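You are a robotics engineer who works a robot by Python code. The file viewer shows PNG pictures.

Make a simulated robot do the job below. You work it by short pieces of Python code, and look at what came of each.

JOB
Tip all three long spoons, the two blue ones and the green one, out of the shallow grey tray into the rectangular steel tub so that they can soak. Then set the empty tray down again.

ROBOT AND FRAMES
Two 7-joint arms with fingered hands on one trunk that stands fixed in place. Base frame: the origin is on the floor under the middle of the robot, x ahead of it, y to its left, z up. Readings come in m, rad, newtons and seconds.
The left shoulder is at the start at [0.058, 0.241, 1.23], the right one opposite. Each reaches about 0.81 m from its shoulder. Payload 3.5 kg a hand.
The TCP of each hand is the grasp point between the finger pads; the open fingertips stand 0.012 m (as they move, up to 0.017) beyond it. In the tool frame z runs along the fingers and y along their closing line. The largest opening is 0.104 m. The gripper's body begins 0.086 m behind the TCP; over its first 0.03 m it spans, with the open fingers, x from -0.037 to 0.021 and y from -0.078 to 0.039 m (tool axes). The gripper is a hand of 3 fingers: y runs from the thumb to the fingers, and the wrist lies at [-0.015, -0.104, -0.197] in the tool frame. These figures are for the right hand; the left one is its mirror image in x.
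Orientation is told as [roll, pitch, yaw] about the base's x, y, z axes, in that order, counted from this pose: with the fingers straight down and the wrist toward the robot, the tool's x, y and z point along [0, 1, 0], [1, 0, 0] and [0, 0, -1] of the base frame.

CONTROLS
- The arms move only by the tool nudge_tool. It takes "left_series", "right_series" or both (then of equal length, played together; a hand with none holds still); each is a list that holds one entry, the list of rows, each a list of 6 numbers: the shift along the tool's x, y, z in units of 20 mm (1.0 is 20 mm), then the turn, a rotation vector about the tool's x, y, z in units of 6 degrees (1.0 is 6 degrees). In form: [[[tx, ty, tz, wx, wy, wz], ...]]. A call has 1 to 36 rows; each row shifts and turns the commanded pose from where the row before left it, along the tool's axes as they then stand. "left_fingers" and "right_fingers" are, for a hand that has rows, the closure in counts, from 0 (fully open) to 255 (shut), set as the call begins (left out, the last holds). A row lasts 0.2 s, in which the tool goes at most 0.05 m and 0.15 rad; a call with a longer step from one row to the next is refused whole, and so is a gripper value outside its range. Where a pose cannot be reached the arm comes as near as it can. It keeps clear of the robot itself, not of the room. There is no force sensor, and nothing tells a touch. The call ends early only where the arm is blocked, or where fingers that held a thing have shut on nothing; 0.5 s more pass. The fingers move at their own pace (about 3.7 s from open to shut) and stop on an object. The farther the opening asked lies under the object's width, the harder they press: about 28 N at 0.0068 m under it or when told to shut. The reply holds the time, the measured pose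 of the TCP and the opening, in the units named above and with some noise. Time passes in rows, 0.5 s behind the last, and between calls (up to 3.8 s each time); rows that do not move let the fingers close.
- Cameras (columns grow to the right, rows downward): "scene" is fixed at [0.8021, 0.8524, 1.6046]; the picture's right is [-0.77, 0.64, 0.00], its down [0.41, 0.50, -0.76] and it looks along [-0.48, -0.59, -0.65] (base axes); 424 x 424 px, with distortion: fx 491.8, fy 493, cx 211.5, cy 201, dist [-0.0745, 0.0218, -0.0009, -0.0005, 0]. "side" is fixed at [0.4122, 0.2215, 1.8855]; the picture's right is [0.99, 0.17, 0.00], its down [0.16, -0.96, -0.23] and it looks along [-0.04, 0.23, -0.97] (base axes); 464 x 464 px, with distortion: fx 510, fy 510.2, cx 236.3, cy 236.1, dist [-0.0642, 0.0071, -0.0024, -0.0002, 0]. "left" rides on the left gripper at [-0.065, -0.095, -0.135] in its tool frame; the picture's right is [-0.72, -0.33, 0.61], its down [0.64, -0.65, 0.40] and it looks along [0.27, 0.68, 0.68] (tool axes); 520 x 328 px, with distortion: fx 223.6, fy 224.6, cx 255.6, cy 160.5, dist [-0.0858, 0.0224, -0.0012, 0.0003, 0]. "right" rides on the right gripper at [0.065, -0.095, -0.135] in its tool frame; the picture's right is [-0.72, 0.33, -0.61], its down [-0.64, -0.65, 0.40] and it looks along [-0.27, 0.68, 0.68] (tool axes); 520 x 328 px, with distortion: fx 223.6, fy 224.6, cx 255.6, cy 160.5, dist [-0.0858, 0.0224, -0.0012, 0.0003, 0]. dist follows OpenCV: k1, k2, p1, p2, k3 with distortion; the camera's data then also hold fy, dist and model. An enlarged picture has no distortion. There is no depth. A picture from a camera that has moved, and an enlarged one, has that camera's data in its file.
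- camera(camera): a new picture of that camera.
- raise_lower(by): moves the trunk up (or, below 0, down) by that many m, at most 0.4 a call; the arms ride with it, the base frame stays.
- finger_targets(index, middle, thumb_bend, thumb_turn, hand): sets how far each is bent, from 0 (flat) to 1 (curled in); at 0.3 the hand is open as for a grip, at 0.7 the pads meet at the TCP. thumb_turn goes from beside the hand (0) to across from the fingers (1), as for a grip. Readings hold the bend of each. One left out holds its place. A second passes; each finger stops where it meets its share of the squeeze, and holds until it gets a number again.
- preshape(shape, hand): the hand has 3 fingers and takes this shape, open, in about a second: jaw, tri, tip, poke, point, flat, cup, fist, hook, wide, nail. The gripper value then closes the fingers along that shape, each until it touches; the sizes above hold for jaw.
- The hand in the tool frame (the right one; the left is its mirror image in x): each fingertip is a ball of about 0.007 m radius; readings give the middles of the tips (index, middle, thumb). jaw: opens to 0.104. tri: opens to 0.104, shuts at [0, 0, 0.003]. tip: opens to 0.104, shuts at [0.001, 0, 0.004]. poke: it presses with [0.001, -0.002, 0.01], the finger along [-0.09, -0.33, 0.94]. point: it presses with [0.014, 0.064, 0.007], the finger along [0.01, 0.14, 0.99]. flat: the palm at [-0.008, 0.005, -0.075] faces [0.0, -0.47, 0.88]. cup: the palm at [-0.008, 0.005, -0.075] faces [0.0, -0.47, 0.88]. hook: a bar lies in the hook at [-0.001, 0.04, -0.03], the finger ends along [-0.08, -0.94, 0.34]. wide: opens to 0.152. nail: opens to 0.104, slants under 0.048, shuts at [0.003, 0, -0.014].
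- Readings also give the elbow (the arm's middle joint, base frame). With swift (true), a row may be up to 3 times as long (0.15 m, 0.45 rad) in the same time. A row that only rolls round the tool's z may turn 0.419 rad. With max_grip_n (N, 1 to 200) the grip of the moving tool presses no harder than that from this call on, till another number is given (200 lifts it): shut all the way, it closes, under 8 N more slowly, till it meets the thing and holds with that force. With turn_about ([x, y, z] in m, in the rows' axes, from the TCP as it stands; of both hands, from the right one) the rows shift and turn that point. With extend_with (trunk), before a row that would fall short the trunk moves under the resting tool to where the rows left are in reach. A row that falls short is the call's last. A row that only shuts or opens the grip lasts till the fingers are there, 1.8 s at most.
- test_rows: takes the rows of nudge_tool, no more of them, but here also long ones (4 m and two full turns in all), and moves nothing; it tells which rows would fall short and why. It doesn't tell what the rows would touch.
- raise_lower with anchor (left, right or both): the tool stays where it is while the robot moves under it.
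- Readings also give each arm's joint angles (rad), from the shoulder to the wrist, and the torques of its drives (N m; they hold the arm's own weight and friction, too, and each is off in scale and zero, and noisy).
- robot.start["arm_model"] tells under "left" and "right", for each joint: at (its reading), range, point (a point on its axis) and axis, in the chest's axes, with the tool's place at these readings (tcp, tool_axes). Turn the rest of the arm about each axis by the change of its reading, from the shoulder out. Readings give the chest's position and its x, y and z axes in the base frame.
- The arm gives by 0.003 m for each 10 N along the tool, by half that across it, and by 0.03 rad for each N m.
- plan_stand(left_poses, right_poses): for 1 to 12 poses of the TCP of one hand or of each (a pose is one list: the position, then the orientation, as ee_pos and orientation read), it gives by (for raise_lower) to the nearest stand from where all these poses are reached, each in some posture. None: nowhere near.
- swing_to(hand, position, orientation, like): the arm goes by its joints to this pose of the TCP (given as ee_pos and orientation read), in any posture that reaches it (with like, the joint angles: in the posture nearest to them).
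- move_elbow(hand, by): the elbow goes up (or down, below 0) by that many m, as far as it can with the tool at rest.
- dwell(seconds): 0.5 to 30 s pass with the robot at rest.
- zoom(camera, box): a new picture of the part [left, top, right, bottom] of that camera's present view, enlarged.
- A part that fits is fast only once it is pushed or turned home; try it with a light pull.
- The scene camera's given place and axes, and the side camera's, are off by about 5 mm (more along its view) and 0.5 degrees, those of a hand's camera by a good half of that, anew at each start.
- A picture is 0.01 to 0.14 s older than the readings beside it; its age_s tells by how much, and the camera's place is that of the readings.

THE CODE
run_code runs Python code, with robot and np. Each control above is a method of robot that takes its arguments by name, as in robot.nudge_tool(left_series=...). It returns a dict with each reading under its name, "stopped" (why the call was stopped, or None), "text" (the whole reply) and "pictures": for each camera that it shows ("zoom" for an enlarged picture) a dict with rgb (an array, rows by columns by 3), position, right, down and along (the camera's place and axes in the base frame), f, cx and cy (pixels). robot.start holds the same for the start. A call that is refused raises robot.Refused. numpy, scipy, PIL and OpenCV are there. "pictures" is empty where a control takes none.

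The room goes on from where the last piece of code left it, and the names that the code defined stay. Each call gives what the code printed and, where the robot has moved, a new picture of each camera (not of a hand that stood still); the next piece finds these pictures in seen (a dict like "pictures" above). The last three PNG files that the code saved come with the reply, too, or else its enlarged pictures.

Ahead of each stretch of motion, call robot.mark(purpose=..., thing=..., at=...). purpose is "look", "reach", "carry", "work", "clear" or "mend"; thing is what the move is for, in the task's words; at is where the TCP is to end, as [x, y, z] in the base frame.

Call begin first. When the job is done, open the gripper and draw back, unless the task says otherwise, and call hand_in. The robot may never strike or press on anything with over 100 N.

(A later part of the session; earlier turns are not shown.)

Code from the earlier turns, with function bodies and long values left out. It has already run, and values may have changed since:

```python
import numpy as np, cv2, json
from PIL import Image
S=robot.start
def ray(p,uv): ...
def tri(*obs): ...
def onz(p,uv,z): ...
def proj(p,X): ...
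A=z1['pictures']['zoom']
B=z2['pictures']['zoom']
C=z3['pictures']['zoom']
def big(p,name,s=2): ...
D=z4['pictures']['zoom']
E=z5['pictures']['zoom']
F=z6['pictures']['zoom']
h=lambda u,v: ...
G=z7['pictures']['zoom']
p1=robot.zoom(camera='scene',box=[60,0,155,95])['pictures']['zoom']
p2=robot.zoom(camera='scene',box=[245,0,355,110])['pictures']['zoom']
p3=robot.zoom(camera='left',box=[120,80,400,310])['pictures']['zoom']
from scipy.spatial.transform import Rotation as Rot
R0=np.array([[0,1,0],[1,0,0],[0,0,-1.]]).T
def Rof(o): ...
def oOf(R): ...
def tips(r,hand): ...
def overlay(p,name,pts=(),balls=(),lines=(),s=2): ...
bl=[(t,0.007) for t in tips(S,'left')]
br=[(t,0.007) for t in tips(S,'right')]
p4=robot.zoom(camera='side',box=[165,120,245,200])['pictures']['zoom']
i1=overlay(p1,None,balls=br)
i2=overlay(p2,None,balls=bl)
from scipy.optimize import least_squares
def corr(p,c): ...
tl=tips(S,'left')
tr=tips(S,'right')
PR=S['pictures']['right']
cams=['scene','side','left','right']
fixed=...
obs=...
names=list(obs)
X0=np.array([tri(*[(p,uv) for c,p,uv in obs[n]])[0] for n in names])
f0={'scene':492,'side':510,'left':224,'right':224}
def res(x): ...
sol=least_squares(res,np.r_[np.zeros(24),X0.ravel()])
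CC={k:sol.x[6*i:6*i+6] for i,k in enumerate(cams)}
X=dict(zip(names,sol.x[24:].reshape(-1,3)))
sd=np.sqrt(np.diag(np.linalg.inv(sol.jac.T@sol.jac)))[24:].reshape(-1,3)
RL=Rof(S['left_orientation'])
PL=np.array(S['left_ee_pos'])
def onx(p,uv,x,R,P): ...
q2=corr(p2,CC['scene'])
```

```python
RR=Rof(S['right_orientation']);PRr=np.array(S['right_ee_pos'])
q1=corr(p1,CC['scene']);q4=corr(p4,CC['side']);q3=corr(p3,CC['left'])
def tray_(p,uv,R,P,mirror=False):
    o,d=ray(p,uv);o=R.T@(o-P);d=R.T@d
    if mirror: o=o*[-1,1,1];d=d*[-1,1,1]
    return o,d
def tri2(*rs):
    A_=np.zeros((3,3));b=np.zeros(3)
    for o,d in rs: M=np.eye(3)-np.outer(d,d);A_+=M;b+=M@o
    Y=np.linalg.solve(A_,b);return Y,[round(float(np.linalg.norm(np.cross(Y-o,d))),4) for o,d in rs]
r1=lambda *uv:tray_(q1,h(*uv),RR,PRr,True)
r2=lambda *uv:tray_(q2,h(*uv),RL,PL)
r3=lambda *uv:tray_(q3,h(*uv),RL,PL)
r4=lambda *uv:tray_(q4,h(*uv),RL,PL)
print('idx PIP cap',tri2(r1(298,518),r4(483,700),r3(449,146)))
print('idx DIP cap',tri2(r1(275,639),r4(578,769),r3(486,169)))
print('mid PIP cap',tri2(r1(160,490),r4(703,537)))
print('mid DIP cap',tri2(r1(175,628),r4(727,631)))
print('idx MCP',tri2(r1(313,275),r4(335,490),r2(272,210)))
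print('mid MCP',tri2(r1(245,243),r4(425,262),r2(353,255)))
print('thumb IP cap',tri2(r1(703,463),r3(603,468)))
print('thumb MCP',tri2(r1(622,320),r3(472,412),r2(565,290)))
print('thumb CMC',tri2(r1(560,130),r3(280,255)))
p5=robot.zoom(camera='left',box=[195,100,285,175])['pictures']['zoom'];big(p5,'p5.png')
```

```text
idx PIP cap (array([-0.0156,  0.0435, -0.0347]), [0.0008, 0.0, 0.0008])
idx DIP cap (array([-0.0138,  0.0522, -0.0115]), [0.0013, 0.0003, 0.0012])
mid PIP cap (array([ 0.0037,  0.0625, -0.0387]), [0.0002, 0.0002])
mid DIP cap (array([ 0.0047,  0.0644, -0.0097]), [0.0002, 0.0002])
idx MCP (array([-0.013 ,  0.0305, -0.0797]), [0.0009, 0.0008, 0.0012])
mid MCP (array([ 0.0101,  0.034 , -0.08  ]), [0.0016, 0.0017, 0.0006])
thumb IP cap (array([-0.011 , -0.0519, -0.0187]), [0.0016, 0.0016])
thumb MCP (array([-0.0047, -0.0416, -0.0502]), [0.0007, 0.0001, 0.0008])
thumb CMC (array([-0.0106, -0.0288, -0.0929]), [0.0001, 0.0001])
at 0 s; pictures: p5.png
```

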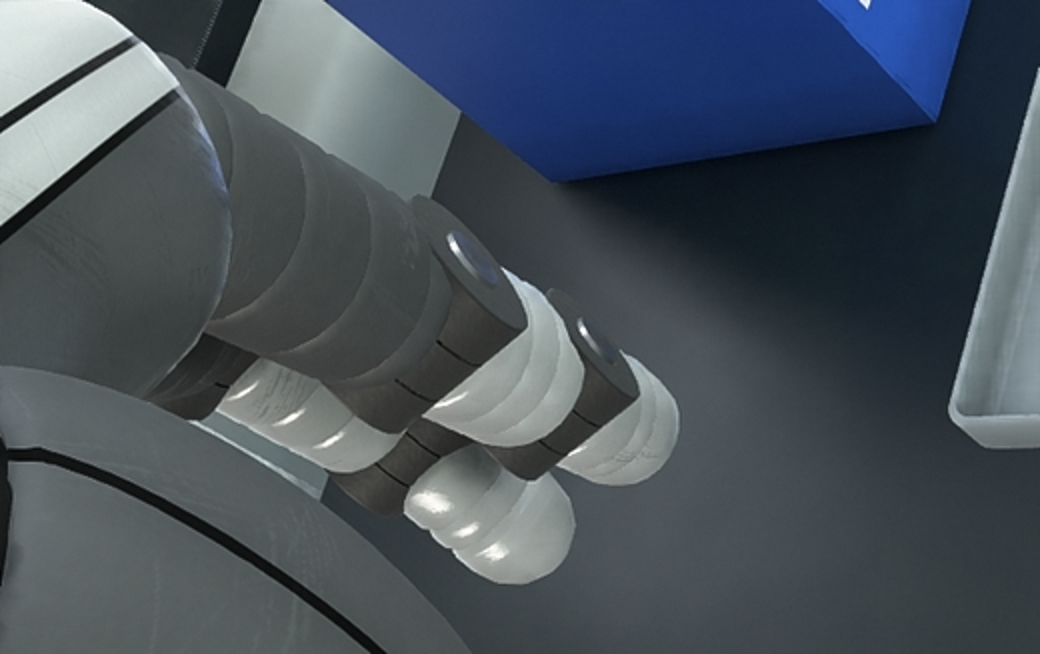

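```python
AM=S['arm_model']['left']
def fk(q,r=S,am=AM):
    Rc=np.array(r['chest axes']).T;Pc=np.array(r['chest position'])
    R=np.eye(3);t=np.zeros(3);pts=[]
    for i in range(7):
        p=np.array(am['point'][i]);a=np.array(am['axis'][i]);a=a/np.linalg.norm(a)
        pts.append(R@p+t)
        Ri=Rot.from_rotvec(a*(q[i]-am['at'][i])).as_matrix()
        t=R@(p-Ri@p)+t;R=R@Ri
    return Rc@(R@np.array(am['tcp'])+t)+Pc,Rc@R@np.array(am['tool_axes']).T,np.array(pts)@Rc.T+Pc
lo,hi=np.array(AM['range']).T
def ik(P,R,q0,r=S,w=0.002):
    def f(q):
        p,M,_=fk(q,r);return np.r_[p-P,0.2*Rot.from_matrix(M@R.T).as_rotvec(),w*(q-q0),0.0005*((2*q-lo-hi)/(hi-lo))**3]
    s=least_squares(f,np.clip(q0,lo+1e-3,hi-1e-3),bounds=(lo,hi));return s.x,np.linalg.norm(s.fun[:6])
print(fk(S['left_joint angles'])[0])
Tc=np.mean([X[n] for n in('NR','NL','FL','FR')],0)
u=X['FL']+X['FR']-X['NL']-X['NR'];u[2]=0;u/=np.linalg.norm(u);v=np.cross([0,0,1],u);yaw0=np.arctan2(u[1],u[0]);print(Tc,np.degrees(yaw0))
Bc=corr(B,CC['side'])
for n,uv,z in [('near outer',(95,322),.989),('near inner',(100,319),.989),('far outer',(366,122),.989),('left outer',(162,131),.989),('right outer',(300,316),.989),('hL end',(104,244),.977),('hG end',(133,283),.977),('hR end',(161,323),.977),('G tip',(315,150),.975)]:
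    d=onz(Bc,uv,z)-Tc;print(n,round(d@u,4),round(d@v,4))
Ub=np.mean([X['t%d'%i] for i in(1,2,3,4)],0);print('tub',Ub)
# tray frame: x along its length, y left, z up; origin at the middle of its underside
def Rtray(psi,beta,th): return Rot.from_euler('ZYX',[psi,beta,-th],degrees=True).as_matrix()
phi=5
Rg=Rot.from_euler('y',phi,degrees=True).as_matrix()@np.array([[0,1,0],[0,0,1],[1,0,0.]]).T
Pg=np.array([-0.1066+0.0205,0.002,0.006])
T0=np.array([Tc[0],Tc[1],0.968]);RT0=Rtray(np.degrees(yaw0),0,0)
PG=T0+RT0@Pg;RG=RT0@Rg;print(PG,oOf(RG))
def interp(P0,R0_,P1,R1,n):
    rv=Rot.from_matrix(R0_.T@R1).as_rotvec()
    return [(P0+(P1-P0)*k/n,R0_@Rot.from_rotvec(rv*k/n).as_matrix()) for k in range(1,n+1)]
q=np.array(S['left_joint angles'])
for P,R in interp(PL,RL,PG-0.06*u,RG,14)+interp(PG-0.06*u,RG,PG,RG,2):
    q,e=ik(P,R,q);pts=fk(q)[2];print(q.round(2),round(e,4),pts[3].round(3),pts[5].round(3))
qg=q
lip=np.array([0.015,0.07,0.021])
for psi in (45,30,15,5):
  for beta in (10,25):
    q=qg.copy();print('psi',psi,'beta',beta);Pp,Rp=PG,RG
    for th,b,z in [(0,0,1.0),(45,beta,.965),(90,beta,.955),(140,beta,.955)]:
        RT=Rtray(psi,b,th);T=np.array([Ub[0],Ub[1],z])-RT@lip;P=T+RT@Pg;R=RT@Rg
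        for a,b_ in interp(Pp,Rp,P,R,5): q,e=ik(a,b_,q)
        Pp,Rp=P,R;pts=fk(q)[2];print('  ',th,q.round(2),round(e,4),'elb',pts[3].round(2),'wr',pts[5].round(2),'tcp',P.round(2))
```

```text
[0.302  0.4297 1.2877]
[0.5681 0.3218 0.9887] 44.762632915264426
near outer -0.1077 -0.001
near inner -0.1041 -0.0013
far outer 0.1084 -0.0005
left outer -0.0019 0.0702
right outer -0.0016 -0.0714
hL end -0.0732 0.0341
hG end -0.0728 0.004
hR end -0.0732 -0.0259
G tip 0.0744 0.0036
tub [0.3685 0.5367 0.9367]
[0.5056 0.2626 0.974 ] [ 0.     -1.4835  0.7813]
[-0.06  1.49  1.22  2.22  1.67 -1.88  0.59] 0.0 [0.069 0.543 1.232] [0.189 0.417 1.451]
[-0.08  1.43  1.2   2.39  1.55 -1.81  0.69] 0.0 [0.066 0.543 1.213] [0.183 0.389 1.415]
[-0.12  1.4   1.15  2.51  1.41 -1.74  0.78] 0.0074 [0.065 0.542 1.203] [0.185 0.366 1.384]
[-0.17  1.44  1.07  2.51  1.31 -1.66  0.85] 0.0349 [0.069 0.543 1.214] [0.207 0.357 1.371]
[-0.21  1.54  0.95  2.51  1.18 -1.58  0.98] 0.0599 [0.08  0.543 1.239] [0.233 0.339 1.354]
[-0.31  1.8   0.81  2.51  1.01 -1.53  1.3 ] 0.0805 [0.113 0.53  1.304] [0.266 0.296 1.328]
[-0.8   2.38  0.87  2.51  0.76 -1.97  2.02] 0.0873 [0.254 0.433 1.36 ] [0.288 0.186 1.232]
[-0.85  2.57  0.61  2.51  0.56 -2.01  2.34] 0.0732 [0.288 0.391 1.361] [0.28  0.188 1.169]
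[-0.92  2.57  0.5   2.51  0.34 -2.01  2.41] 0.0654 [0.295 0.393 1.343] [0.272 0.205 1.138]
[-0.97  2.57  0.44  2.51  0.2  -2.01  2.44] 0.0713 [0.3   0.395 1.331] [0.265 0.214 1.12 ]
[-1.01  2.57  0.43  2.51  0.12 -2.01  2.45] 0.09 [0.304 0.395 1.321] [0.261 0.217 1.109]
[-1.15  2.57  0.49  2.38  0.01 -2.01  2.39] 0.1119 [0.315 0.394 1.286] [0.28  0.211 1.077]
[-1.15  2.57  0.48  2.36 -0.03 -2.01  2.4 ] 0.1365 [0.315 0.394 1.286] [0.284 0.214 1.074]
[-1.15  2.57  0.46  2.34 -0.06 -2.01  2.4 ] 0.1656 [0.315 0.394 1.285] [0.287 0.217 1.071]
[-1.15  2.57  0.44  2.29 -0.05 -2.01  2.43] 0.1536 [0.314 0.395 1.285] [0.3   0.224 1.064]
[-1.15  2.57  0.42  2.23 -0.04 -2.01  2.46] 0.1427 [0.314 0.395 1.285] [0.313 0.232 1.057]
psi 45 beta 10
   0 [-1.03  2.57 -0.11  2.41  0.18 -2.01  3.  ] 0.1442 elb [0.3  0.41 1.31] wr [0.23 0.32 1.05] tcp [0.35 0.42 0.98]
   45 [-0.24  0.59 -0.38  2.27 -1.46 -1.78  2.2 ] 0.0 elb [-0.    0.4   0.98] wr [0.23 0.24 0.98] tcp [0.34 0.43 1.02]
   90 [-0.24  0.33 -0.07  2.48 -1.18 -1.75  2.57] 0.0 elb [-0.01  0.34  0.95] wr [0.23 0.26 1.06] tcp [0.32 0.46 1.04]
   140 [-0.18  0.01  0.35  2.51 -0.74 -1.55  3.  ] 0.0401 elb [0.   0.25 0.93] wr [0.23 0.32 1.09] tcp [0.27 0.5  1.03]
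psi 45 beta 25
   0 [-1.03  2.57 -0.11  2.41  0.18 -2.01  3.  ] 0.1442 elb [0.3  0.41 1.31] wr [0.23 0.32 1.05] tcp [0.35 0.42 0.98]
   45 [-1.15  1.65  0.46  2.51 -0.3  -2.01  2.86] 0.0642 elb [0.1  0.54 1.22] wr [0.22 0.33 1.08] tcp [0.36 0.44 1.04]
   90 [ 0.03  0.39  0.03  2.51 -0.91 -2.    2.18] 0.0057 elb [0.07 0.36 0.95] wr [0.27 0.28 1.13] tcp [0.33 0.48 1.06]
   140 [ 0.4  -0.01  0.63  2.51 -0.72 -2.01  2.24] 0.0237 elb [0.17 0.25 0.95] wr [0.25 0.37 1.19] tcp [0.29 0.52 1.05]
psi 30 beta 10
   0 [-0.5   1.04 -0.55  2.04 -1.74 -1.76  2.18] 0.0 elb [-0.02  0.49  1.08] wr [0.13 0.34 0.9 ] tcp [0.31 0.43 0.98]
   45 [-0.56  0.92 -0.33  2.38 -1.35 -1.76  2.52] 0.0 elb [-0.04  0.47  1.06] wr [0.16 0.29 0.98] tcp [0.32 0.44 1.02]
   90 [-0.61  0.67  0.02  2.51 -0.98 -1.63  2.97] 0.0185 elb [-0.07  0.43  1.03] wr [0.18 0.3  1.04] tcp [0.3  0.48 1.04]
   140 [-0.63  0.21  0.75  2.51  0.02 -1.07  3.  ] 0.0419 elb [-0.12  0.32  1.  ] wr [0.14 0.4  1.08] tcp [0.27 0.53 1.03]
psi 30 beta 25
   0 [-0.5   1.04 -0.55  2.04 -1.74 -1.76  2.18] 0.0 elb [-0.02  0.49  1.08] wr [0.13 0.34 0.9 ] tcp [0.31 0.43 0.98]
   45 [-0.53  0.99 -0.19  2.51 -1.03 -1.76  2.33] 0.0202 elb [-0.02  0.49  1.08] wr [0.18 0.3  1.04] tcp [0.33 0.45 1.04]
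   90 [-0.24  0.6   0.13  2.51 -0.66 -1.81  2.44] 0.0408 elb [0.   0.41 0.99] wr [0.24 0.32 1.1 ] tcp [0.32 0.49 1.06]
   140 [ 0.52  0.02  1.01  2.51 -0.34 -2.01  1.81] 0.0259 elb [0.19 0.27 0.96] wr [0.2  0.42 1.19] tcp [0.29 0.54 1.05]
psi 15 beta 10
   0 [-0.79  1.19 -0.39  1.96 -1.83 -1.77  2.53] 0.0 elb [-0.02  0.52  1.13] wr [0.09 0.41 0.9 ] tcp [0.29 0.44 0.98]
   45 [-1.07  1.28 -0.09  2.37 -1.32 -1.81  2.97] 0.0 elb [-0.01  0.53  1.17] wr [0.1  0.35 0.98] tcp [0.29 0.46 1.02]
   90 [-0.95  0.39  0.5   2.51 -0.84 -0.85  3.  ] 0.0142 elb [-0.17  0.37  1.07] wr [0.11 0.37 1.04] tcp [0.29 0.5  1.04]
   140 [-0.98  0.4   0.98  2.51  0.42 -0.89  3.  ] 0.0023 elb [-0.17  0.38  1.09] wr [0.1  0.44 1.12] tcp [0.27 0.55 1.03]
psi 15 beta 25
   0 [-0.79  1.19 -0.39  1.96 -1.83 -1.77  2.53] 0.0 elb [-0.02  0.52  1.13] wr [0.09 0.41 0.9 ] tcp [0.29 0.44 0.98]
   45 [-1.15  0.78  0.41  2.51 -1.13 -1.09  2.63] 0.018 elb [-0.13  0.46  1.14] wr [0.11 0.37 1.04] tcp [0.31 0.46 1.04]
   90 [-1.07  0.74  0.74  2.51 -0.32 -1.03  2.84] 0.0437 elb [-0.13  0.46  1.13] wr [0.15 0.41 1.09] tcp [0.31 0.51 1.06]
   140 [-0.88  0.69  1.15  2.51  0.71 -1.4   2.96] 0.0 elb [-0.11  0.45  1.1 ] wr [0.15 0.45 1.19] tcp [0.29 0.56 1.05]
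psi 5 beta 10
   0 [-0.67  1.39 -0.66  1.84 -1.8  -1.96  2.72] 0.0 elb [0.03 0.53 1.16] wr [0.07 0.46 0.9 ] tcp [0.27 0.46 0.98]
   45 [-1.15  0.62  0.36  2.37 -1.57 -0.97  3.  ] 0.0198 elb [-0.16  0.42  1.13] wr [0.08 0.38 1.  ] tcp [0.28 0.47 1.02]
   90 [-1.03  0.32  0.72  2.49 -0.58 -0.53  2.88] 0.0 elb [-0.19  0.35  1.09] wr [0.09 0.41 1.06] tcp [0.28 0.51 1.04]
   140 [-1.15  0.49  1.08  2.37  0.69 -0.62  2.83] 0.0 elb [-0.18  0.41  1.14] wr [0.09 0.49 1.12] tcp [0.28 0.57 1.03]
psi 5 beta 25
   0 [-0.67  1.39 -0.66  1.84 -1.8  -1.96  2.72] 0.0 elb [0.03 0.53 1.16] wr [0.07 0.46 0.9 ] tcp [0.27 0.46 0.98]
   45 [ 1.39  2.16 -2.36  2.51 -1.18 -1.17  3.  ] 0.0005 elb [-0.09  0.5   1.25] wr [0.09 0.4  1.06] tcp [0.3  0.47 1.04]
   90 [ 1.69  2.39 -2.12  2.51 -0.26 -0.78  3.  ] 0.0215 elb [-0.14  0.47  1.21] wr [0.12 0.44 1.12] tcp [0.31 0.52 1.06]
   140 [ 1.71  2.37 -1.77  2.39  0.88 -0.9   2.99] 0.0 elb [-0.14  0.47  1.22] wr [0.14 0.49 1.19] tcp [0.3  0.57 1.05]
at 0 s; pictures: none, as the robot has not moved
```

```python
from scipy.interpolate import CubicSpline, PchipInterpolator
def rows_of(P0,R0_,poses):
    out=[]
    for P,R in poses:
        out.append(list(R0_.T@(P-P0)/0.02)+list(np.degrees(Rot.from_matrix(R0_.T@R).as_rotvec())/6));P0,R0_=P,R
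    return [[[float(x) for x in r] for r in out]]
def steps(rows):
    a=np.array(rows[0]);return (np.linalg.norm(a[:,:3],axis=1).max()*.02).round(4),np.radians(np.linalg.norm(a[:,3:],axis=1).max()*6).round(3)
Pg=np.array([-0.1077+0.0205,0.004,0.008]);PG=T0+RT0@Pg
Ppre=PG-0.06*u
W=np.array([PL,[0.40,0.40,1.19],[0.445,0.30,1.11],[0.448,0.222,1.03],Ppre])
s=np.r_[0,np.cumsum(np.linalg.norm(np.diff(W,axis=0),axis=1))];s/=s[-1];cs=CubicSpline(s,W,bc_type='natural')
rv=Rot.from_matrix(RL.T@RG).as_rotvec()
ease=lambda t:t*t*(3-2*t)
def appr(n,e=lambda t:t):
    return [(cs(e(k/n)),RL@Rot.from_rotvec(rv*e(k/n)).as_matrix()) for k in range(1,n+1)]
q=np.array(S['left_joint angles'])
for P,R in appr(12)+[(PG,RG)]:
    q,e=ik(P,R,q);pts=fk(q)[2];print(q.round(2),round(e,4),pts[3].round(3),pts[5].round(3),P.round(3))
qg=q
print(robot.test_rows(left_series=rows_of(PL,RL,appr(12)+[(PG,RG)]))['text'])
def pose(psi,b,th,L,lip):
    RT=Rtray(psi,b,th);T=np.array(L)-RT@lip;return T+RT@Pg,RT@Rg
for sg in (-1,1):
 for psi in (30,15,5):
    beta=15;lip=np.array([0.015,sg*0.07,0.021])
    ps=[(PG+[0,0,.06],RG)]+[pose(psi,b,sg*th,[Ub[0],Ub[1],z],lip) for th,b,z in [(0,5,1.02),(45,beta,.965),(90,beta,.955),(120,beta,.955),(150,beta,.955)]]
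    print(sg,psi,robot.test_rows(left_series=rows_of(PL,RL,appr(12)+[(PG,RG)]+ps))['text'])
    if sg<0:
      q=qg.copy();Pp,Rp=PG,RG
      for P,R in ps:
        for a,b_ in interp(Pp,Rp,P,R,5): q,e=ik(a,b_,q)
        Pp,Rp=P,R;pts=fk(q)[2];print('  ',q.round(2),round(e,4),'elb',pts[3].round(2),'wr',pts[5].round(2),'tcp',P.round(2))
```

```text
[-0.08  1.48  1.19  2.19  1.61 -1.83  0.54] 0.0 [0.07  0.543 1.228] [0.203 0.426 1.445] [0.329 0.427 1.261]
[-0.13  1.41  1.14  2.33  1.41 -1.71  0.61] 0.0 [0.066 0.543 1.206] [0.21  0.405 1.403] [0.357 0.421 1.235]
[-0.2   1.36  1.05  2.47  1.17 -1.59  0.73] 0.0 [0.062 0.541 1.19 ] [0.218 0.38  1.358] [0.382 0.412 1.21 ]
[-0.26  1.41  0.91  2.51  0.95 -1.48  0.88] 0.0142 [0.066 0.542 1.2  ] [0.238 0.36  1.325] [0.404 0.397 1.186]
[-0.35  1.6   0.75  2.51  0.71 -1.42  1.18] 0.0347 [0.091 0.541 1.247] [0.267 0.329 1.295] [0.421 0.375 1.164]
[-0.67  2.02  0.74  2.51  0.44 -1.63  1.72] 0.0468 [0.178 0.504 1.322] [0.293 0.262 1.241] [0.435 0.347 1.142]
[-0.82  2.57  0.5   2.51  0.38 -2.01  2.37] 0.0341 [0.283 0.393 1.366] [0.28  0.204 1.16 ] [0.443 0.316 1.121]
[-0.89  2.57  0.52  2.51  0.29 -2.01  2.37] 0.0391 [0.292 0.393 1.351] [0.276 0.201 1.148] [0.446 0.283 1.098]
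[-0.96  2.57  0.54  2.51  0.19 -2.01  2.36] 0.0722 [0.3   0.393 1.334] [0.27  0.199 1.135] [0.446 0.252 1.074]
[-1.12  2.57  0.59  2.41  0.04 -2.01  2.29] 0.1056 [0.314 0.392 1.296] [0.282 0.193 1.101] [0.446 0.229 1.046]
[-1.15  2.57  0.54  2.38 -0.04 -2.01  2.33] 0.1344 [0.315 0.393 1.287] [0.284 0.203 1.084] [0.451 0.219 1.013]
[-1.15  2.57  0.46  2.35 -0.06 -2.01  2.4 ] 0.165 [0.315 0.394 1.285] [0.286 0.217 1.071] [0.461 0.221 0.976]
[-1.15  2.57  0.42  2.23 -0.04 -2.01  2.46] 0.1418 [0.314 0.395 1.285] [0.313 0.232 1.057] [0.503 0.263 0.976]
left hand would fall short: row 4, 5, 6, 7, 8, 9, 10, 11, 12, 13 (row 4: joint 4 at its end (1 is at the shoulder); short by 0.022 m and 0.087 rad; another posture of the arm reaches the last pose; with extend_with the robot looks for a place from which the rows are in reach)
left fingertips at the last pose, as now bent (base frame): [[0.514, 0.264, 1.035], [0.503, 0.277, 1.036], [0.503, 0.261, 0.918]]
-1 30 left hand would fall short: row 4, 5, 6, 7, 8, 9, 10, 11, 12, 13, 14, 15, 16, 17, 18, 19 (row 4: joint 4 at its end (1 is at the shoulder); short by 0.022 m and 0.087 rad; the last pose is in reach with the trunk moved by 0.1 m; with extend_with the robot looks for a place from which the rows are in reach)
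left fingertips at the last pose, as now bent (base frame): [[0.33, 0.42, 0.976], [0.341, 0.408, 0.983], [0.317, 0.474, 1.079]]
   [-1.15  2.57  0.51  2.18 -0.08 -2.01  2.34] 0.1196 elb [0.31 0.39 1.29] wr [0.33 0.22 1.07] tcp [0.5  0.26 1.04]
   [-1.15  1.31 -0.12  1.95 -1.5  -2.01  2.61] 0.0202 elb [-0.01  0.53  1.18] wr [0.06 0.45 0.92] tcp [0.24 0.55 1.02]
   [-0.43  1.98 -1.26  2.15 -1.39 -2.01  2.21] 0.0001 elb [0.12 0.53 1.31] wr [0.04 0.5  1.04] tcp [0.26 0.55 1.03]
   [-0.41  2.33 -1.26  2.38 -1.41 -1.65  1.62] 0.0 elb [0.16 0.48 1.39] wr [0.08 0.49 1.12] tcp [0.29 0.51 1.05]
   [-0.39  2.52 -1.15  2.51 -1.28 -1.33  1.22] 0.0098 elb [0.18 0.44 1.43] wr [0.12 0.45 1.15] tcp [0.31 0.47 1.05]
   [-0.38  2.57 -0.94  2.51 -1.04 -0.97  0.76] 0.0416 elb [0.19 0.42 1.43] wr [0.16 0.44 1.16] tcp [0.32 0.44 1.03]
-1 15 left hand would fall short: row 4, 5, 6, 7, 8, 9, 10, 11, 12, 13, 14, 15, 16, 17, 18, 19 (row 4: joint 4 at its end (1 is at the shoulder); short by 0.022 m and 0.087 rad; the last pose is in reach with the trunk moved by 0.05 m; with extend_with the robot looks for a place from which the rows are in reach)
left fingertips at the last pose, as now bent (base frame): [[0.302, 0.434, 0.976], [0.308, 0.42, 0.983], [0.303, 0.489, 1.079]]
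   [-1.15  2.57  0.51  2.18 -0.08 -2.01  2.34] 0.1196 elb [0.31 0.39 1.29] wr [0.33 0.22 1.07] tcp [0.5  0.26 1.04]
   [-1.15  1.41 -0.18  1.63 -1.52 -2.01  3.  ] 0.0269 elb [0.02 0.54 1.19] wr [0.05 0.54 0.91] tcp [0.25 0.58 1.02]
   [-0.35  1.95 -1.33  1.84 -1.58 -1.95  2.46] 0.0 elb [0.1  0.53 1.3 ] wr [0.04 0.59 1.04] tcp [0.27 0.57 1.03]
   [-0.33  2.27 -1.35  2.09 -1.73 -1.63  1.79] 0.0 elb [0.14 0.49 1.38] wr [0.08 0.56 1.12] tcp [0.29 0.53 1.05]
   [-0.3   2.46 -1.29  2.33 -1.65 -1.31  1.3 ] 0.0 elb [0.15 0.45 1.43] wr [0.1  0.51 1.16] tcp [0.3  0.49 1.05]
   [-0.31  2.52 -1.16  2.51 -1.34 -1.03  0.66] 0.0091 elb [0.16 0.44 1.44] wr [0.12 0.46 1.16] tcp [0.3  0.46 1.03]
-1 5 left hand would fall short: row 4, 5, 6, 7, 8, 9, 10, 11, 12, 13, 14, 15, 16, 17, 18 (row 4: joint 4 at its end (1 is at the shoulder); short by 0.022 m and 0.087 rad; another posture of the arm reaches the last pose; with extend_with the robot looks for a place from which the rows are in reach)
left fingertips at the last pose, as now bent (base frame): [[0.285, 0.447, 0.976], [0.289, 0.433, 0.983], [0.296, 0.502, 1.079]]
   [-1.15  2.57  0.51  2.18 -0.08 -2.01  2.34] 0.1196 elb [0.31 0.39 1.29] wr [0.33 0.22 1.07] tcp [0.5  0.26 1.04]
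   [ 1.12  1.73 -2.48  1.69 -1.56 -1.93  3.  ] 0.0329 elb [0.02 0.54 1.23] wr [0.05 0.56 0.95] tcp [0.26 0.6  1.02]
   [ 0.29  1.89 -1.68  1.59 -1.87 -1.74  2.68] 0.0 elb [0.04 0.54 1.3 ] wr [0.06 0.64 1.04] tcp [0.28 0.59 1.03]
   [ 0.23  2.17 -1.53  1.88 -2.13 -1.35  2.05] 0.0 elb [0.04 0.51 1.38] wr [0.09 0.61 1.12] tcp [0.29 0.54 1.05]
   [ 0.23  2.34 -1.45  2.15 -2.13 -0.98  1.57] 0.0 elb [0.04 0.48 1.42] wr [0.1  0.56 1.16] tcp [0.29 0.5  1.05]
   [ 0.42  2.38 -1.46  2.42 -1.86 -0.47  0.83] 0.0 elb [0.   0.47 1.42] wr [0.11 0.49 1.16] tcp [0.29 0.47 1.03]
1 30 left hand would fall short: row 4, 5, 6, 7, 8, 9, 10, 11, 12, 13, 14, 15, 16, 17, 18, 19 (row 4: joint 4 at its end (1 is at the shoulder); short by 0.022 m and 0.087 rad; the last pose is in reach with the trunk moved by 0.1 m; with extend_with the robot looks for a place from which the rows are in reach)
left fingertips at the last pose, as now bent (base frame): [[0.248, 0.564, 0.978], [0.254, 0.551, 0.969], [0.292, 0.516, 1.075]]
1 15 left hand would fall short: row 4, 5, 6, 7, 8, 9, 10, 11, 12, 13, 14, 15, 16, 17, 18, 19 (row 4: joint 4 at its end (1 is at the shoulder); short by 0.022 m and 0.087 rad; another posture of the arm reaches the last pose; with extend_with the robot looks for a place from which the rows are in reach)
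left fingertips at the last pose, as now bent (base frame): [[0.259, 0.594, 0.978], [0.261, 0.58, 0.969], [0.289, 0.537, 1.075]]
1 5 left hand would fall short: row 4, 5, 6, 7, 8, 9, 10, 11, 12, 13, 14, 15, 16, 17, 18, 19 (row 4: joint 4 at its end (1 is at the shoulder); short by 0.022 m and 0.087 rad; another posture of the arm reaches the last pose; with extend_with the robot looks for a place from which the rows are in reach)
left fingertips at the last pose, as now bent (base frame): [[0.271, 0.613, 0.978], [0.271, 0.598, 0.969], [0.291, 0.551, 1.075]]
at 0 s; pictures: scene, side
```

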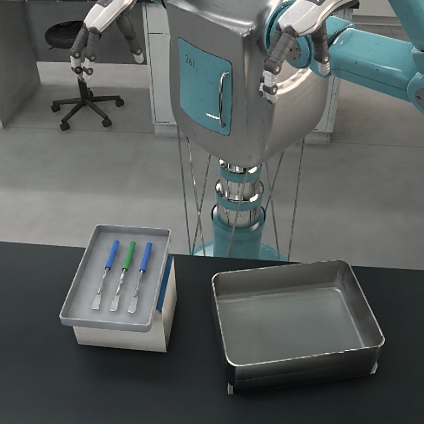

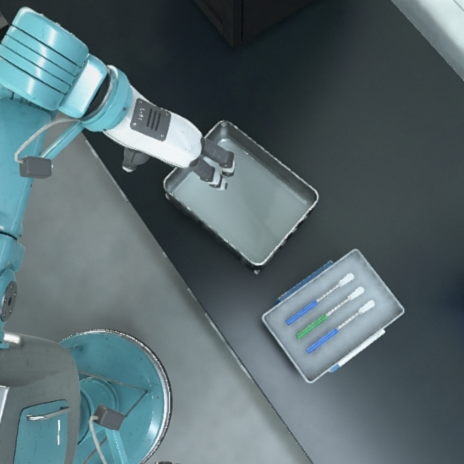

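```python
def fk2(q,hand,r=S): return fk(q,r,S['arm_model'][hand])
def ik2(P,R,q0,hand,r=S,w=0.001):
    def f(q):
        p,M,_=fk2(q,hand,r);return np.r_[p-P,0.2*Rot.from_matrix(M@R.T).as_rotvec(),w*(q-q0),0.0003*((2*q-lo-hi)/(hi-lo))**5]
    s=least_squares(f,np.clip(q0,lo+1e-3,hi-1e-3),bounds=(lo,hi),max_nfev=40);return s.x,np.linalg.norm(s.fun[:6])
rng=np.random.default_rng(0)
def allik(P,R,hand,r=S,n=14):
    out=[]
    for i in range(n):
        q,e=ik2(P,R,rng.uniform(lo,hi),hand,r,w=0.0001)
        if e<0.002: out.append(q)
    out.sort(key=lambda q:-min((q-lo).min(),(hi-q).min()))
    u_=[]
    for q in out:
        if all(np.abs(q-a).max()>0.4 for a in u_): u_.append(q)
    return u_
for hand in('left','right'):
    print(hand,'grasp')
    for q in allik(PG,RG,hand): print('  ',q.round(2),fk2(q,hand)[2][[3,5]].round(2).tolist())
pl=lambda P,R:[float(x) for x in np.r_[P,oOf(R)]]
for sg in(-1,1):
  for psi in (60,80,95,110):
    lip=np.array([0.015,sg*0.07,0.021]);beta=15
    ps=[(Ppre,RG),(PG,RG),(PG+[0,0,.06],RG)]+[pose(psi,b,sg*th,[Ub[0],Ub[1],z],lip) for th,b,z in [(0,5,1.02),(45,beta,.965),(90,beta,.955),(120,beta,.955),(145,beta,.955)]]
    print(sg,psi,robot.plan_stand(right_poses=[pl(*p) for p in ps])['text'])
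```

```text
left grasp
   [ 0.33  0.3  -0.83  1.52 -1.76 -1.61  1.68] [[0.14, 0.31, 0.95], [0.35, 0.13, 0.89]]
   [ 0.09 -0.07 -0.29  1.52 -2.28 -1.18  1.89] [[0.08, 0.21, 0.93], [0.35, 0.13, 0.89]]
   [ 0.54  0.43 -1.17  1.52  1.63  1.86 -1.48] [[0.19, 0.34, 0.98], [0.35, 0.13, 0.89]]
   [ 0.6   0.45 -1.27  1.52 -1.45 -1.93  1.67] [[0.2, 0.35, 0.98], [0.35, 0.13, 0.89]]
right grasp
   [ 0.84 -0.4  -1.57  0.51  1.15  1.07 -0.32] [[0.24, -0.1, 1.03], [0.37, 0.11, 0.89]]
   [ 0.84 -0.4  -1.57  0.51 -1.98 -1.07  2.82] [[0.24, -0.1, 1.03], [0.37, 0.11, 0.89]]
-1 60 by: None
-1 80 by: None
-1 95 by: None
-1 110 by: None
1 60 by: None
1 80 by: None
1 95 by: None
1 110 by: None
at 0 s; pictures: scene, side
```

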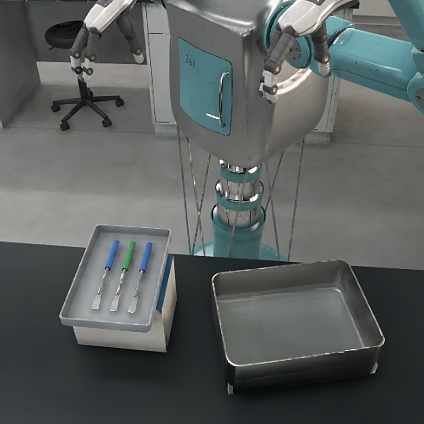

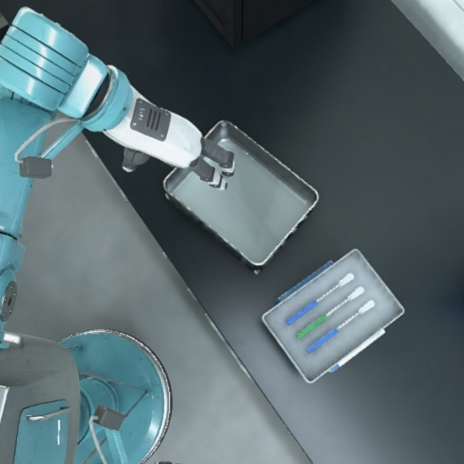

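```python
import time
PT=np.array(AM['point']);AX=np.array(AM['axis']);AX/=np.linalg.norm(AX,axis=1)[:,None];AT=np.array(AM['at'])
KK=[np.array([[0,-a[2],a[1]],[a[2],0,-a[0]],[-a[1],a[0],0]]) for a in AX];K2=[k@k for k in KK];I3=np.eye(3)
TA=Rot.from_matrix(np.array(AM['tool_axes']).T).as_matrix();TP=np.array(AM['tcp'])
def fkj(q,ch):
    R,t=ch;pts=np.zeros((7,3));ax=np.zeros((7,3))
    for i in range(7):
        pts[i]=R@PT[i]+t;ax[i]=R@AX[i];d=q[i]-AT[i]
        Ri=I3+np.sin(d)*KK[i]+(1-np.cos(d))*K2[i];t=R@(PT[i]-Ri@PT[i])+t;R=R@Ri
    p=R@TP+t
    return p,R@TA,pts,np.vstack([np.cross(ax,p-pts).T,0.2*ax.T])
def chest(r,dz=0): return Rot.from_matrix(np.array(r['chest axes']).T).as_matrix(),np.array(r['chest position'])+[0,0,dz]
def track(P,R,q,ch,it=12,g=0.02):
    q=q.copy()
    for k in range(it):
        p,M,pts,J=fkj(q,ch);e=np.r_[P-p,0.2*cv2.Rodrigues(R@M.T)[0].ravel()]
        Ji=J.T@np.linalg.inv(J@J.T+1e-4*np.eye(6))
        z=g*(np.exp(-(q-lo)/0.25)-np.exp(-(hi-q)/0.25))*5*(k<it-3)
        dq=Ji@e+(np.eye(7)-np.linalg.pinv(J)@J)@z
        q=np.clip(q+dq*min(1,0.15/(np.abs(dq).max()+1e-9)),lo,hi)
    return q,np.linalg.norm(e),pts
qa=np.array([0.33,0.3,-0.83,1.52,-1.76,-1.61,1.68]);qb=np.array([0.33,0.3,-0.83,1.52,1.38,1.61,-1.46])
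def run(ps,q,ch,verbose=False):
    q,e,_=track(PG,RG,q,ch,40);Pp,Rp=PG,RG;m=9;em=0;L=0
    for P,R in ps:
        for a,b in interp(Pp,Rp,P,R,5):
            q2,e,pts=track(a,b,q,ch);L+=np.abs(q2-q).sum();q=q2;m=min(m,(q-lo).min(),(hi-q).min());em=max(em,e)
        Pp,Rp=P,R
        if verbose: print('  ',q.round(2),round(e,4),'elb',pts[3].round(2),'wr',pts[5].round(2),'tcp',P.round(2))
    return round(m,2),round(em,3),round(L,1)
ul=X['t2']+X['t3']-X['t1']-X['t4'];ul[2]=0;ul/=np.linalg.norm(ul);us=np.cross(ul,[0,0,1]);print(ul,us)
def plan(sg,psi,beta,off=0):
    lip=np.array([0.015,sg*0.07,0.021]);c=Ub+off*ul
    return [(PG+[0,0,.05],RG)]+[pose(psi,b,sg*th,[c[0],c[1],z],lip) for th,b,z in [(10,min(5,beta),1.0),(45,beta,.965),(90,beta,.955),(120,beta,.955),(145,beta,.955)]]
t=time.time()
for dz in(0,0.08):
 for sg in(-1,1):
  for psi in(58,30,10,-10):
    print(dz,sg,psi,[ [run(plan(sg,psi,beta),q,chest(S,dz)) for q in(qa,qb)] for beta in(3,15)].__repr__().replace('np.float64',''))
print(time.time()-t)
```

```text
[-0.8522  0.5231  0.    ] [ 0.5231  0.8522 -0.    ]
0 -1 58 [[((0.0), (0.088), (12.8)), ((0.0), (0.127), (12.8))], [((0.0), (0.124), (14.8)), ((0.0), (0.382), (11.3))]]
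0 -1 30 [[((0.0), (0.089), (15.0)), ((0.0), (0.117), (17.4))], [((0.0), (0.22), (15.2)), ((0.0), (0.086), (16.6))]]
0 -1 10 [[((0.0), (0.242), (12.3)), ((0.0), (0.001), (14.0))], [((0.0), (0.325), (11.9)), ((0.0), (0.003), (14.8))]]
0 -1 -10 [[((0.0), (0.105), (15.6)), ((0.03), (0.0), (16.4))], [((0.0), (0.1), (15.4)), ((0.05), (0.0), (16.2))]]
0 1 58 [[((0.0), (0.023), (6.9)), ((0.0), (0.019), (6.4))], [((0.0), (0.038), (6.4)), ((0.0), (0.037), (6.4))]]
0 1 30 [[((0.0), (0.066), (10.2)), ((0.0), (0.063), (9.6))], [((0.0), (0.103), (9.6)), ((0.0), (0.122), (11.5))]]
0 1 10 [[((0.0), (0.081), (15.0)), ((0.0), (0.11), (12.9))], [((0.0), (0.167), (17.5)), ((0.0), (0.23), (13.7))]]
0 1 -10 [[((0.0), (0.609), (16.4)), ((0.0), (0.028), (14.8))], [((0.0), (0.264), (20.3)), ((0.0), (0.032), (16.2))]]
0.08 -1 58 [[((0.05), (0.0), (11.6)), ((0.0), (0.076), (15.3))], [((0.0), (0.02), (13.1)), ((0.0), (0.135), (12.5))]]
0.08 -1 30 [[((0.0), (0.026), (14.1)), ((0.01), (0.0), (12.5))], [((0.0), (0.083), (15.5)), ((0.0), (0.154), (16.5))]]
0.08 -1 10 [[((0.0), (0.02), (13.3)), ((0.02), (0.0), (14.6))], [((0.0), (0.016), (14.1)), ((0.0), (0.003), (15.8))]]
0.08 -1 -10 [[((0.0), (0.14), (14.8)), ((0.0), (0.027), (19.3))], [((0.0), (0.132), (14.0)), ((0.05), (0.001), (19.6))]]
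0.08 1 58 [[((0.0), (0.081), (7.2)), ((0.18), (0.0), (6.8))], [((0.03), (0.0), (6.8)), ((0.07), (0.0), (6.6))]]
0.08 1 30 [[((0.0), (0.031), (10.5)), ((0.13), (0.0), (9.0))], [((0.0), (0.0), (9.6)), ((0.0), (0.066), (8.9))]]
0.08 1 10 [[((0.0), (0.143), (13.9)), ((0.0), (0.007), (11.6))], [((0.0), (0.03), (14.0)), ((0.0), (0.152), (12.1))]]
0.08 1 -10 [[((0.0), (0.61), (12.4)), ((0.19), (0.0), (13.6))], [((0.0), (0.334), (17.9)), ((0.19), (0.0), (14.3))]]
4.438559293746948
at 0 s; pictures: none, as the robot has not moved
```

```python
for dz in(0,0.06,0.11):
 for psi in(45,58,70,82,95):
  for off in(0,-0.04):
    print(dz,psi,off,[ [run(plan(1,psi,beta,off),q,chest(S,dz)) for q in(qa,qb)] for beta in(3,12)].__repr__().replace('np.float64','').replace('(','').replace(')',''))
print(run(plan(1,70,5,-0.03),qa,chest(S,0.06),True))
print(run(plan(1,70,5,-0.03),qb,chest(S,0.06),True))
```

```text
0 45 0 [[0.0, 0.075, 7.7, 0.0, 0.069, 7.3], [0.0, 0.094, 7.5, 0.0, 0.093, 7.5]]
0 45 -0.04 [[0.0, 0.044, 7.1, 0.0, 0.04, 6.7], [0.0, 0.059, 6.8, 0.0, 0.058, 6.8]]
0 58 0 [[0.0, 0.023, 6.9, 0.0, 0.019, 6.4], [0.0, 0.039, 6.3, 0.0, 0.038, 6.4]]
0 58 -0.04 [[0.0, 0.019, 6.4, 0.04, 0.0, 6.0], [0.0, 0.0, 5.9, 0.0, 0.0, 5.9]]
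0 70 0 [[0.0, 0.045, 6.2, 0.12, 0.0, 6.0], [0.02, 0.0, 5.8, 0.07, 0.0, 5.7]]
0 70 -0.04 [[0.0, 0.057, 5.9, 0.22, 0.0, 5.8], [0.0, 0.009, 5.5, 0.17, 0.0, 5.5]]
0 82 0 [[0.0, 0.08, 6.1, 0.16, 0.0, 6.3], [0.0, 0.03, 5.8, 0.13, 0.0, 5.8]]
0 82 -0.04 [[0.0, 0.092, 6.4, 0.13, 0.0, 6.7], [0.0, 0.047, 6.0, 0.1, 0.0, 6.1]]
0 95 0 [[0.0, 0.113, 7.4, 0.08, 0.0, 7.9], [0.0, 0.072, 6.8, 0.07, 0.0, 7.1]]
0 95 -0.04 [[0.0, 0.128, 8.2, 0.03, 0.0, 9.0], [0.0, 0.091, 7.5, 0.04, 0.0, 7.9]]
0.06 45 0 [[0.0, 0.007, 8.3, 0.04, 0.0, 7.6], [0.0, 0.022, 7.6, 0.0, 0.021, 7.4]]
0.06 45 -0.04 [[0.0, 0.007, 7.6, 0.08, 0.0, 7.0], [0.01, 0.0, 7.0, 0.01, 0.0, 6.8]]
0.06 58 0 [[0.0, 0.064, 7.1, 0.12, 0.0, 6.6], [0.0, 0.0, 6.7, 0.04, 0.0, 6.5]]
0.06 58 -0.04 [[0.0, 0.068, 6.6, 0.2, 0.0, 6.2], [0.0, 0.005, 6.4, 0.12, 0.0, 6.1]]
0.06 70 0 [[0.0, 0.09, 6.3, 0.26, 0.0, 6.2], [0.0, 0.034, 6.1, 0.18, 0.0, 5.9]]
0.06 70 -0.04 [[0.0, 0.099, 6.0, 0.23, 0.0, 6.0], [0.0, 0.045, 5.7, 0.2, 0.0, 5.7]]
0.06 82 0 [[0.0, 0.122, 6.4, 0.17, 0.0, 6.7], [0.0, 0.067, 5.9, 0.15, 0.0, 6.0]]
0.06 82 -0.04 [[0.0, 0.133, 6.9, 0.13, 0.0, 7.3], [0.0, 0.082, 6.2, 0.12, 0.0, 6.4]]
0.06 95 0 [[0.0, 0.154, 8.1, 0.05, 0.0, 9.0], [0.0, 0.11, 7.1, 0.08, 0.0, 7.6]]
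0.06 95 -0.04 [[0.0, 0.168, 10.1, 0.0, 0.034, 11.8], [0.0, 0.128, 8.1, 0.05, 0.0, 8.8]]
0.11 45 0 [[0.0, 0.041, 8.5, 0.21, 0.0, 7.8], [0.06, 0.0, 8.1, 0.1, 0.0, 7.6]]
0.11 45 -0.04 [[0.0, 0.045, 8.0, 0.25, 0.0, 7.3], [0.05, 0.0, 7.5, 0.15, 0.0, 7.1]]
0.11 58 0 [[0.0, 0.107, 7.4, 0.28, 0.0, 7.0], [0.0, 0.029, 7.2, 0.17, 0.0, 6.8]]
0.11 58 -0.04 [[0.0, 0.106, 6.9, 0.34, 0.0, 6.6], [0.0, 0.041, 6.7, 0.25, 0.0, 6.4]]
0.11 70 0 [[0.0, 0.125, 6.5, 0.26, 0.0, 6.6], [0.0, 0.069, 6.3, 0.25, 0.0, 6.3]]
0.11 70 -0.04 [[0.0, 0.133, 6.3, 0.22, 0.0, 6.6], [0.0, 0.078, 6.0, 0.23, 0.0, 6.0]]
0.11 82 0 [[0.0, 0.153, 6.9, 0.15, 0.0, 7.4], [0.0, 0.098, 6.2, 0.17, 0.0, 6.4]]
0.11 82 -0.04 [[0.0, 0.166, 7.6, 0.08, 0.0, 8.5], [0.0, 0.111, 6.6, 0.14, 0.0, 7.0]]
0.11 95 0 [[0.0, 0.187, 9.2, 0.0, 0.029, 11.1], [0.0, 0.137, 7.8, 0.06, 0.0, 8.7]]
0.11 95 -0.04 [[0.0, 0.201, 8.5, 0.0, 0.036, 10.8], [0.0, 0.154, 9.0, 0.0, 0.022, 10.5]]
   [ 0.23  0.2  -0.65  1.48 -1.91 -1.48  1.75] 0.0 elb [0.12 0.28 1.  ] wr [0.35 0.13 0.94] tcp [0.5  0.26 1.03]
   [ 0.1   0.14 -0.29  1.53 -1.89 -1.64  1.83] 0.0 elb [0.08 0.28 0.99] wr [0.35 0.2  0.94] tcp [0.42 0.4  1.01]
   [ 0.19 -0.04 -0.11  1.46 -1.9  -1.74  2.37] 0.0 elb [0.11 0.23 0.99] wr [0.39 0.19 0.96] tcp [0.41 0.41 1.01]
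   [ 0.17 -0.13 -0.    1.75 -1.68 -1.77  2.86] 0.0 elb [0.11 0.2  0.99] wr [0.38 0.2  1.03] tcp [0.37 0.43 1.03]
   [ 0.1  -0.24  0.1   2.   -1.49 -1.66  3.  ] 0.0352 elb [0.08 0.17 1.  ] wr [0.35 0.22 1.08] tcp [0.34 0.44 1.03]
   [ 0.04 -0.4   0.29  2.18 -1.34 -1.37  3.  ] 0.0839 elb [0.07 0.13 1.01] wr [0.31 0.25 1.09] tcp [0.32 0.45 1.01]
(np.float64(0.0), np.float64(0.084), np.float64(6.0))
   [ 0.22  0.18 -0.62  1.48  1.2   1.46 -1.38] 0.0 elb [0.12 0.28 0.99] wr [0.35 0.13 0.94] tcp [0.5  0.26 1.03]
   [ 0.09  0.12 -0.26  1.53  1.22  1.62 -1.31] 0.0 elb [0.08 0.27 0.99] wr [0.35 0.2  0.94] tcp [0.42 0.4  1.01]
   [ 0.19 -0.06 -0.09  1.46  1.22  1.72 -0.76] 0.0 elb [0.11 0.22 0.99] wr [0.39 0.19 0.96] tcp [0.41 0.41 1.01]
   [ 0.17 -0.16  0.02  1.75  1.44  1.74 -0.27] 0.0 elb [0.11 0.19 0.99] wr [0.38 0.2  1.03] tcp [0.37 0.43 1.03]
   [ 0.09 -0.17  0.05  2.    1.7   1.74  0.04] 0.0 elb [0.08 0.19 0.99] wr [0.35 0.22 1.08] tcp [0.34 0.44 1.03]
   [-0.02 -0.13  0.07  2.19  1.96  1.7   0.37] 0.0 elb [0.05 0.2  0.99] wr [0.31 0.24 1.09] tcp [0.32 0.45 1.01]
(np.float64(0.23), np.float64(0.0), np.float64(6.0))
at 0 s; pictures: none, as the robot has not moved
```

```python
for dz in(0.10,0.14,0.2):
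 for psi in(20,30,40):
  for off in(0,-0.03):
    print(dz,psi,off,[ [run(plan(1,psi,beta,off),q,chest(S,dz)) for q in(qa,qb)] for beta in(5,15)].__repr__().replace('np.float64','').replace('(','').replace(')',''))
print(run(plan(1,35,10,-0.02),qb,chest(S,0.12),True))
print(run(plan(1,35,10,-0.02),qa,chest(S,0.12),True))
q0=np.array(S['left_joint angles'])
for dz in (0,0.12):
  for qq in(qa,qb):
    ch=chest(S,dz);Pe=PG-0.09*u+[0,0,0.02]
    qe,e,_=track(Pe,RG,qq,ch,60);print('end',qe,e)
    for k in np.linspace(0,1,9):
        p,M,pts,_=fkj(q0+(qe-q0)*k,ch);print('   ',p.round(2),'z',M[:,2].round(2),'wr',pts[5].round(2))
print(robot.plan_stand(left_poses=[pl(*p) for p in [(Ppre,RG),(PG,RG)]+plan(1,35,10,-0.02)])['text'])
```

```text
0.1 20 0 [[0.0, 0.071, 12.3, 0.11, 0.0, 10.0], [0.03, 0.0, 11.7, 0.0, 0.066, 10.5]]
0.1 20 -0.03 [[0.0, 0.05, 11.6, 0.14, 0.0, 9.5], [0.1, 0.0, 10.8, 0.0, 0.047, 10.3]]
0.1 30 0 [[0.0, 0.03, 10.6, 0.17, 0.0, 9.0], [0.06, 0.0, 9.8, 0.0, 0.048, 9.1]]
0.1 30 -0.03 [[0.0, 0.018, 9.9, 0.17, 0.0, 8.6], [0.07, 0.0, 9.0, 0.0, 0.04, 8.3]]
0.1 40 0 [[0.0, 0.016, 9.1, 0.14, 0.0, 8.1], [0.04, 0.0, 8.3, 0.02, 0.0, 7.9]]
0.1 40 -0.03 [[0.0, 0.013, 8.6, 0.16, 0.0, 7.7], [0.07, 0.0, 7.8, 0.07, 0.0, 7.5]]
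0.14 20 0 [[0.0, 0.104, 12.7, 0.19, 0.0, 10.1], [0.0, 0.013, 12.0, 0.0, 0.012, 10.7]]
0.14 20 -0.03 [[0.0, 0.083, 12.2, 0.27, 0.0, 9.7], [0.0, 0.0, 11.4, 0.0, 0.02, 10.3]]
0.14 30 0 [[0.0, 0.065, 11.4, 0.3, 0.0, 9.3], [0.08, 0.0, 10.4, 0.0, 0.018, 9.5]]
0.14 30 -0.03 [[0.0, 0.051, 10.8, 0.3, 0.0, 8.9], [0.13, 0.0, 9.7, 0.0, 0.013, 8.9]]
0.14 40 0 [[0.0, 0.048, 9.7, 0.28, 0.0, 8.5], [0.12, 0.0, 9.0, 0.09, 0.0, 8.4]]
0.14 40 -0.03 [[0.0, 0.043, 9.2, 0.3, 0.0, 8.2], [0.11, 0.0, 8.5, 0.15, 0.0, 8.0]]
0.2 20 0 [[0.0, 0.156, 12.8, 0.2, 0.021, 9.9], [0.0, 0.054, 12.4, 0.09, 0.021, 10.2]]
0.2 20 -0.03 [[0.0, 0.136, 12.3, 0.2, 0.021, 9.6], [0.0, 0.037, 11.6, 0.05, 0.021, 9.8]]
0.2 30 0 [[0.0, 0.12, 11.8, 0.2, 0.021, 9.3], [0.0, 0.021, 10.8, 0.08, 0.021, 9.4]]
0.2 30 -0.03 [[0.0, 0.107, 11.3, 0.2, 0.021, 9.0], [0.0, 0.021, 10.2, 0.09, 0.021, 9.0]]
0.2 40 0 [[0.0, 0.103, 10.5, 0.2, 0.021, 8.7], [0.0, 0.021, 9.6, 0.19, 0.021, 8.7]]
0.2 40 -0.03 [[0.0, 0.098, 9.9, 0.2, 0.021, 8.4], [0.0, 0.021, 9.2, 0.2, 0.021, 8.3]]
   [ 0.25  0.11 -0.62  1.18  1.15  1.55 -1.17] 0.0 elb [0.13 0.26 1.06] wr [0.35 0.13 0.94] tcp [0.5  0.26 1.03]
   [-0.37  0.53 -0.38  1.68  1.25  1.49 -0.73] 0.0 elb [-0.04  0.38  1.1 ] wr [0.17 0.29 0.94] tcp [0.34 0.41 1.01]
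   [-0.4   0.36 -0.23  1.87  1.48  1.41 -0.45] 0.0 elb [-0.05  0.34  1.09] wr [0.19 0.26 0.98] tcp [0.34 0.43 1.02]
   [-0.46  0.25 -0.03  2.15  1.91  1.33 -0.12] 0.0 elb [-0.07  0.31  1.09] wr [0.2  0.28 1.06] tcp [0.32 0.46 1.04]
   [-0.54  0.22  0.17  2.31  2.34  1.25  0.09] 0.0 elb [-0.09  0.31  1.1 ] wr [0.19 0.31 1.1 ] tcp [0.3  0.49 1.04]
   [-0.64  0.27  0.33  2.35  2.73  1.13  0.35] 0.0 elb [-0.12  0.33  1.12] wr [0.16 0.35 1.12] tcp [0.28 0.51 1.02]
(np.float64(0.13), np.float64(0.0), np.float64(8.3))
   [ 0.27  0.13 -0.66  1.18 -1.95 -1.57  1.96] 0.0 elb [0.13 0.26 1.06] wr [0.35 0.13 0.94] tcp [0.5  0.26 1.03]
   [-0.35  0.57 -0.44  1.68 -1.84 -1.54  2.4 ] 0.0 elb [-0.03  0.39  1.11] wr [0.17 0.29 0.94] tcp [0.34 0.41 1.01]
   [-0.39  0.41 -0.28  1.87 -1.62 -1.47  2.69] 0.0 elb [-0.05  0.35  1.09] wr [0.19 0.26 0.98] tcp [0.34 0.43 1.02]
   [-0.46  0.11  0.06  2.15 -1.28 -1.19  2.97] 0.0 elb [-0.08  0.27  1.08] wr [0.2  0.28 1.06] tcp [0.32 0.46 1.04]
   [-0.4  -0.22  0.42  2.31 -0.79 -0.89  2.84] 0.0 elb [-0.06  0.19  1.08] wr [0.19 0.31 1.1 ] tcp [0.3  0.49 1.04]
   [-0.36 -0.27  0.65  2.35 -0.24 -0.91  2.77] 0.0 elb [-0.05  0.18  1.08] wr [0.16 0.35 1.12] tcp [0.28 0.51 1.02]
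(np.float64(0.03), np.float64(0.0), np.float64(9.3))
end [ 0.1213  0.1363 -0.7815  1.6882 -2.0225 -1.5532  1.5454] 9.842589413588958e-13
    [0.3  0.43 1.29] z [-0. -0. -1.] wr [0.2  0.44 1.49]
    [0.35 0.52 1.21] z [ 0.01 -0.05 -1.  ] wr [0.25 0.5  1.41]
    [0.37 0.6  1.11] z [-0.02  0.01 -1.  ] wr [0.29 0.52 1.31]
    [0.36 0.64 1.02] z [-0.1   0.16 -0.98] wr [0.33 0.52 1.2 ]
    [0.36 0.64 0.94] z [-0.18  0.37 -0.91] wr [0.35 0.47 1.1 ]
    [0.37 0.59 0.9 ] z [-0.15  0.6  -0.78] wr [0.35 0.4  1.01]
    [0.41 0.51 0.9 ] z [ 0.04  0.79 -0.61] wr [0.35 0.3  0.94]
    [0.44 0.37 0.93] z [ 0.37  0.84 -0.38] wr [0.32 0.18 0.91]
    [0.44 0.2  1.  ] z [ 0.71  0.7  -0.09] wr [0.28 0.07 0.91]
end [ 0.1053  0.12   -0.7576  1.6885  1.0987  1.5312 -1.5856] 1.851156915279785e-12
    [0.3  0.43 1.29] z [-0. -0. -1.] wr [0.2  0.44 1.49]
    [0.39 0.43 1.24] z [ 0.21 -0.17 -0.96] wr [0.25 0.5  1.41]
    [0.46 0.44 1.2 ] z [ 0.45 -0.26 -0.85] wr [0.29 0.52 1.31]
    [0.52 0.44 1.14] z [ 0.67 -0.25 -0.69] wr [0.32 0.52 1.2 ]
    [0.56 0.42 1.08] z [ 0.85 -0.14 -0.51] wr [0.34 0.47 1.09]
    [0.57 0.38 1.03] z [ 0.94  0.04 -0.34] wr [0.35 0.4  1.  ]
    [0.56 0.33 1.  ] z [ 0.95  0.26 -0.19] wr [0.34 0.3  0.94]
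    [0.51 0.26 0.99] z [ 0.86  0.49 -0.09] wr [0.32 0.18 0.91]
    [0.44 0.2  1.  ] z [ 0.71  0.7  -0.09] wr [0.28 0.07 0.91]
end [ 0.1599 -0.0062 -0.7103  1.1002 -2.0862 -1.7184  1.9825] 9.480921535361184e-11
    [0.3  0.43 1.41] z [-0. -0. -1.] wr [0.2  0.44 1.61]
    [0.35 0.54 1.33] z [ 0.02 -0.14 -0.99] wr [0.25 0.52 1.53]
    [0.35 0.62 1.21] z [-0.01 -0.15 -0.99] wr [0.29 0.57 1.41]
    [0.32 0.67 1.08] z [-0.14 -0.03 -0.99] wr [0.33 0.57 1.29]
    [0.28 0.67 0.99] z [-0.32  0.18 -0.93] wr [0.35 0.53 1.16]
    [0.28 0.63 0.94] z [-0.4   0.48 -0.78] wr [0.35 0.45 1.04]
    [0.33 0.55 0.92] z [-0.23  0.79 -0.57] wr [0.34 0.33 0.96]
    [0.4  0.41 0.94] z [ 0.2   0.91 -0.35] wr [0.32 0.2  0.92]
    [0.44 0.2  1.  ] z [ 0.71  0.7  -0.09] wr [0.28 0.07 0.91]
end [ 0.1435 -0.0261 -0.6665  1.1006  1.0143  1.6944 -1.1452] 1.645266382565017e-11
    [0.3  0.43 1.41] z [-0. -0. -1.] wr [0.2  0.44 1.61]
    [0.4  0.45 1.37] z [ 0.25 -0.25 -0.93] wr [0.25 0.52 1.53]
    [0.48 0.49 1.32] z [ 0.51 -0.35 -0.79] wr [0.29 0.57 1.41]
    [0.54 0.53 1.23] z [ 0.71 -0.27 -0.65] wr [0.32 0.57 1.29]
    [0.57 0.54 1.13] z [ 0.83 -0.07 -0.55] wr [0.34 0.53 1.15]
    [0.57 0.5  1.04] z [ 0.86  0.16 -0.48] wr [0.35 0.45 1.04]
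    [0.55 0.42 0.98] z [ 0.84  0.38 -0.38] wr [0.34 0.33 0.96]
    [0.51 0.31 0.97] z [ 0.79  0.56 -0.25] wr [0.32 0.2  0.91]
    [0.44 0.2  1.  ] z [ 0.71  0.7  -0.09] wr [0.28 0.07 0.91]
by: 0.1
at 0 s; pictures: scene, side
```

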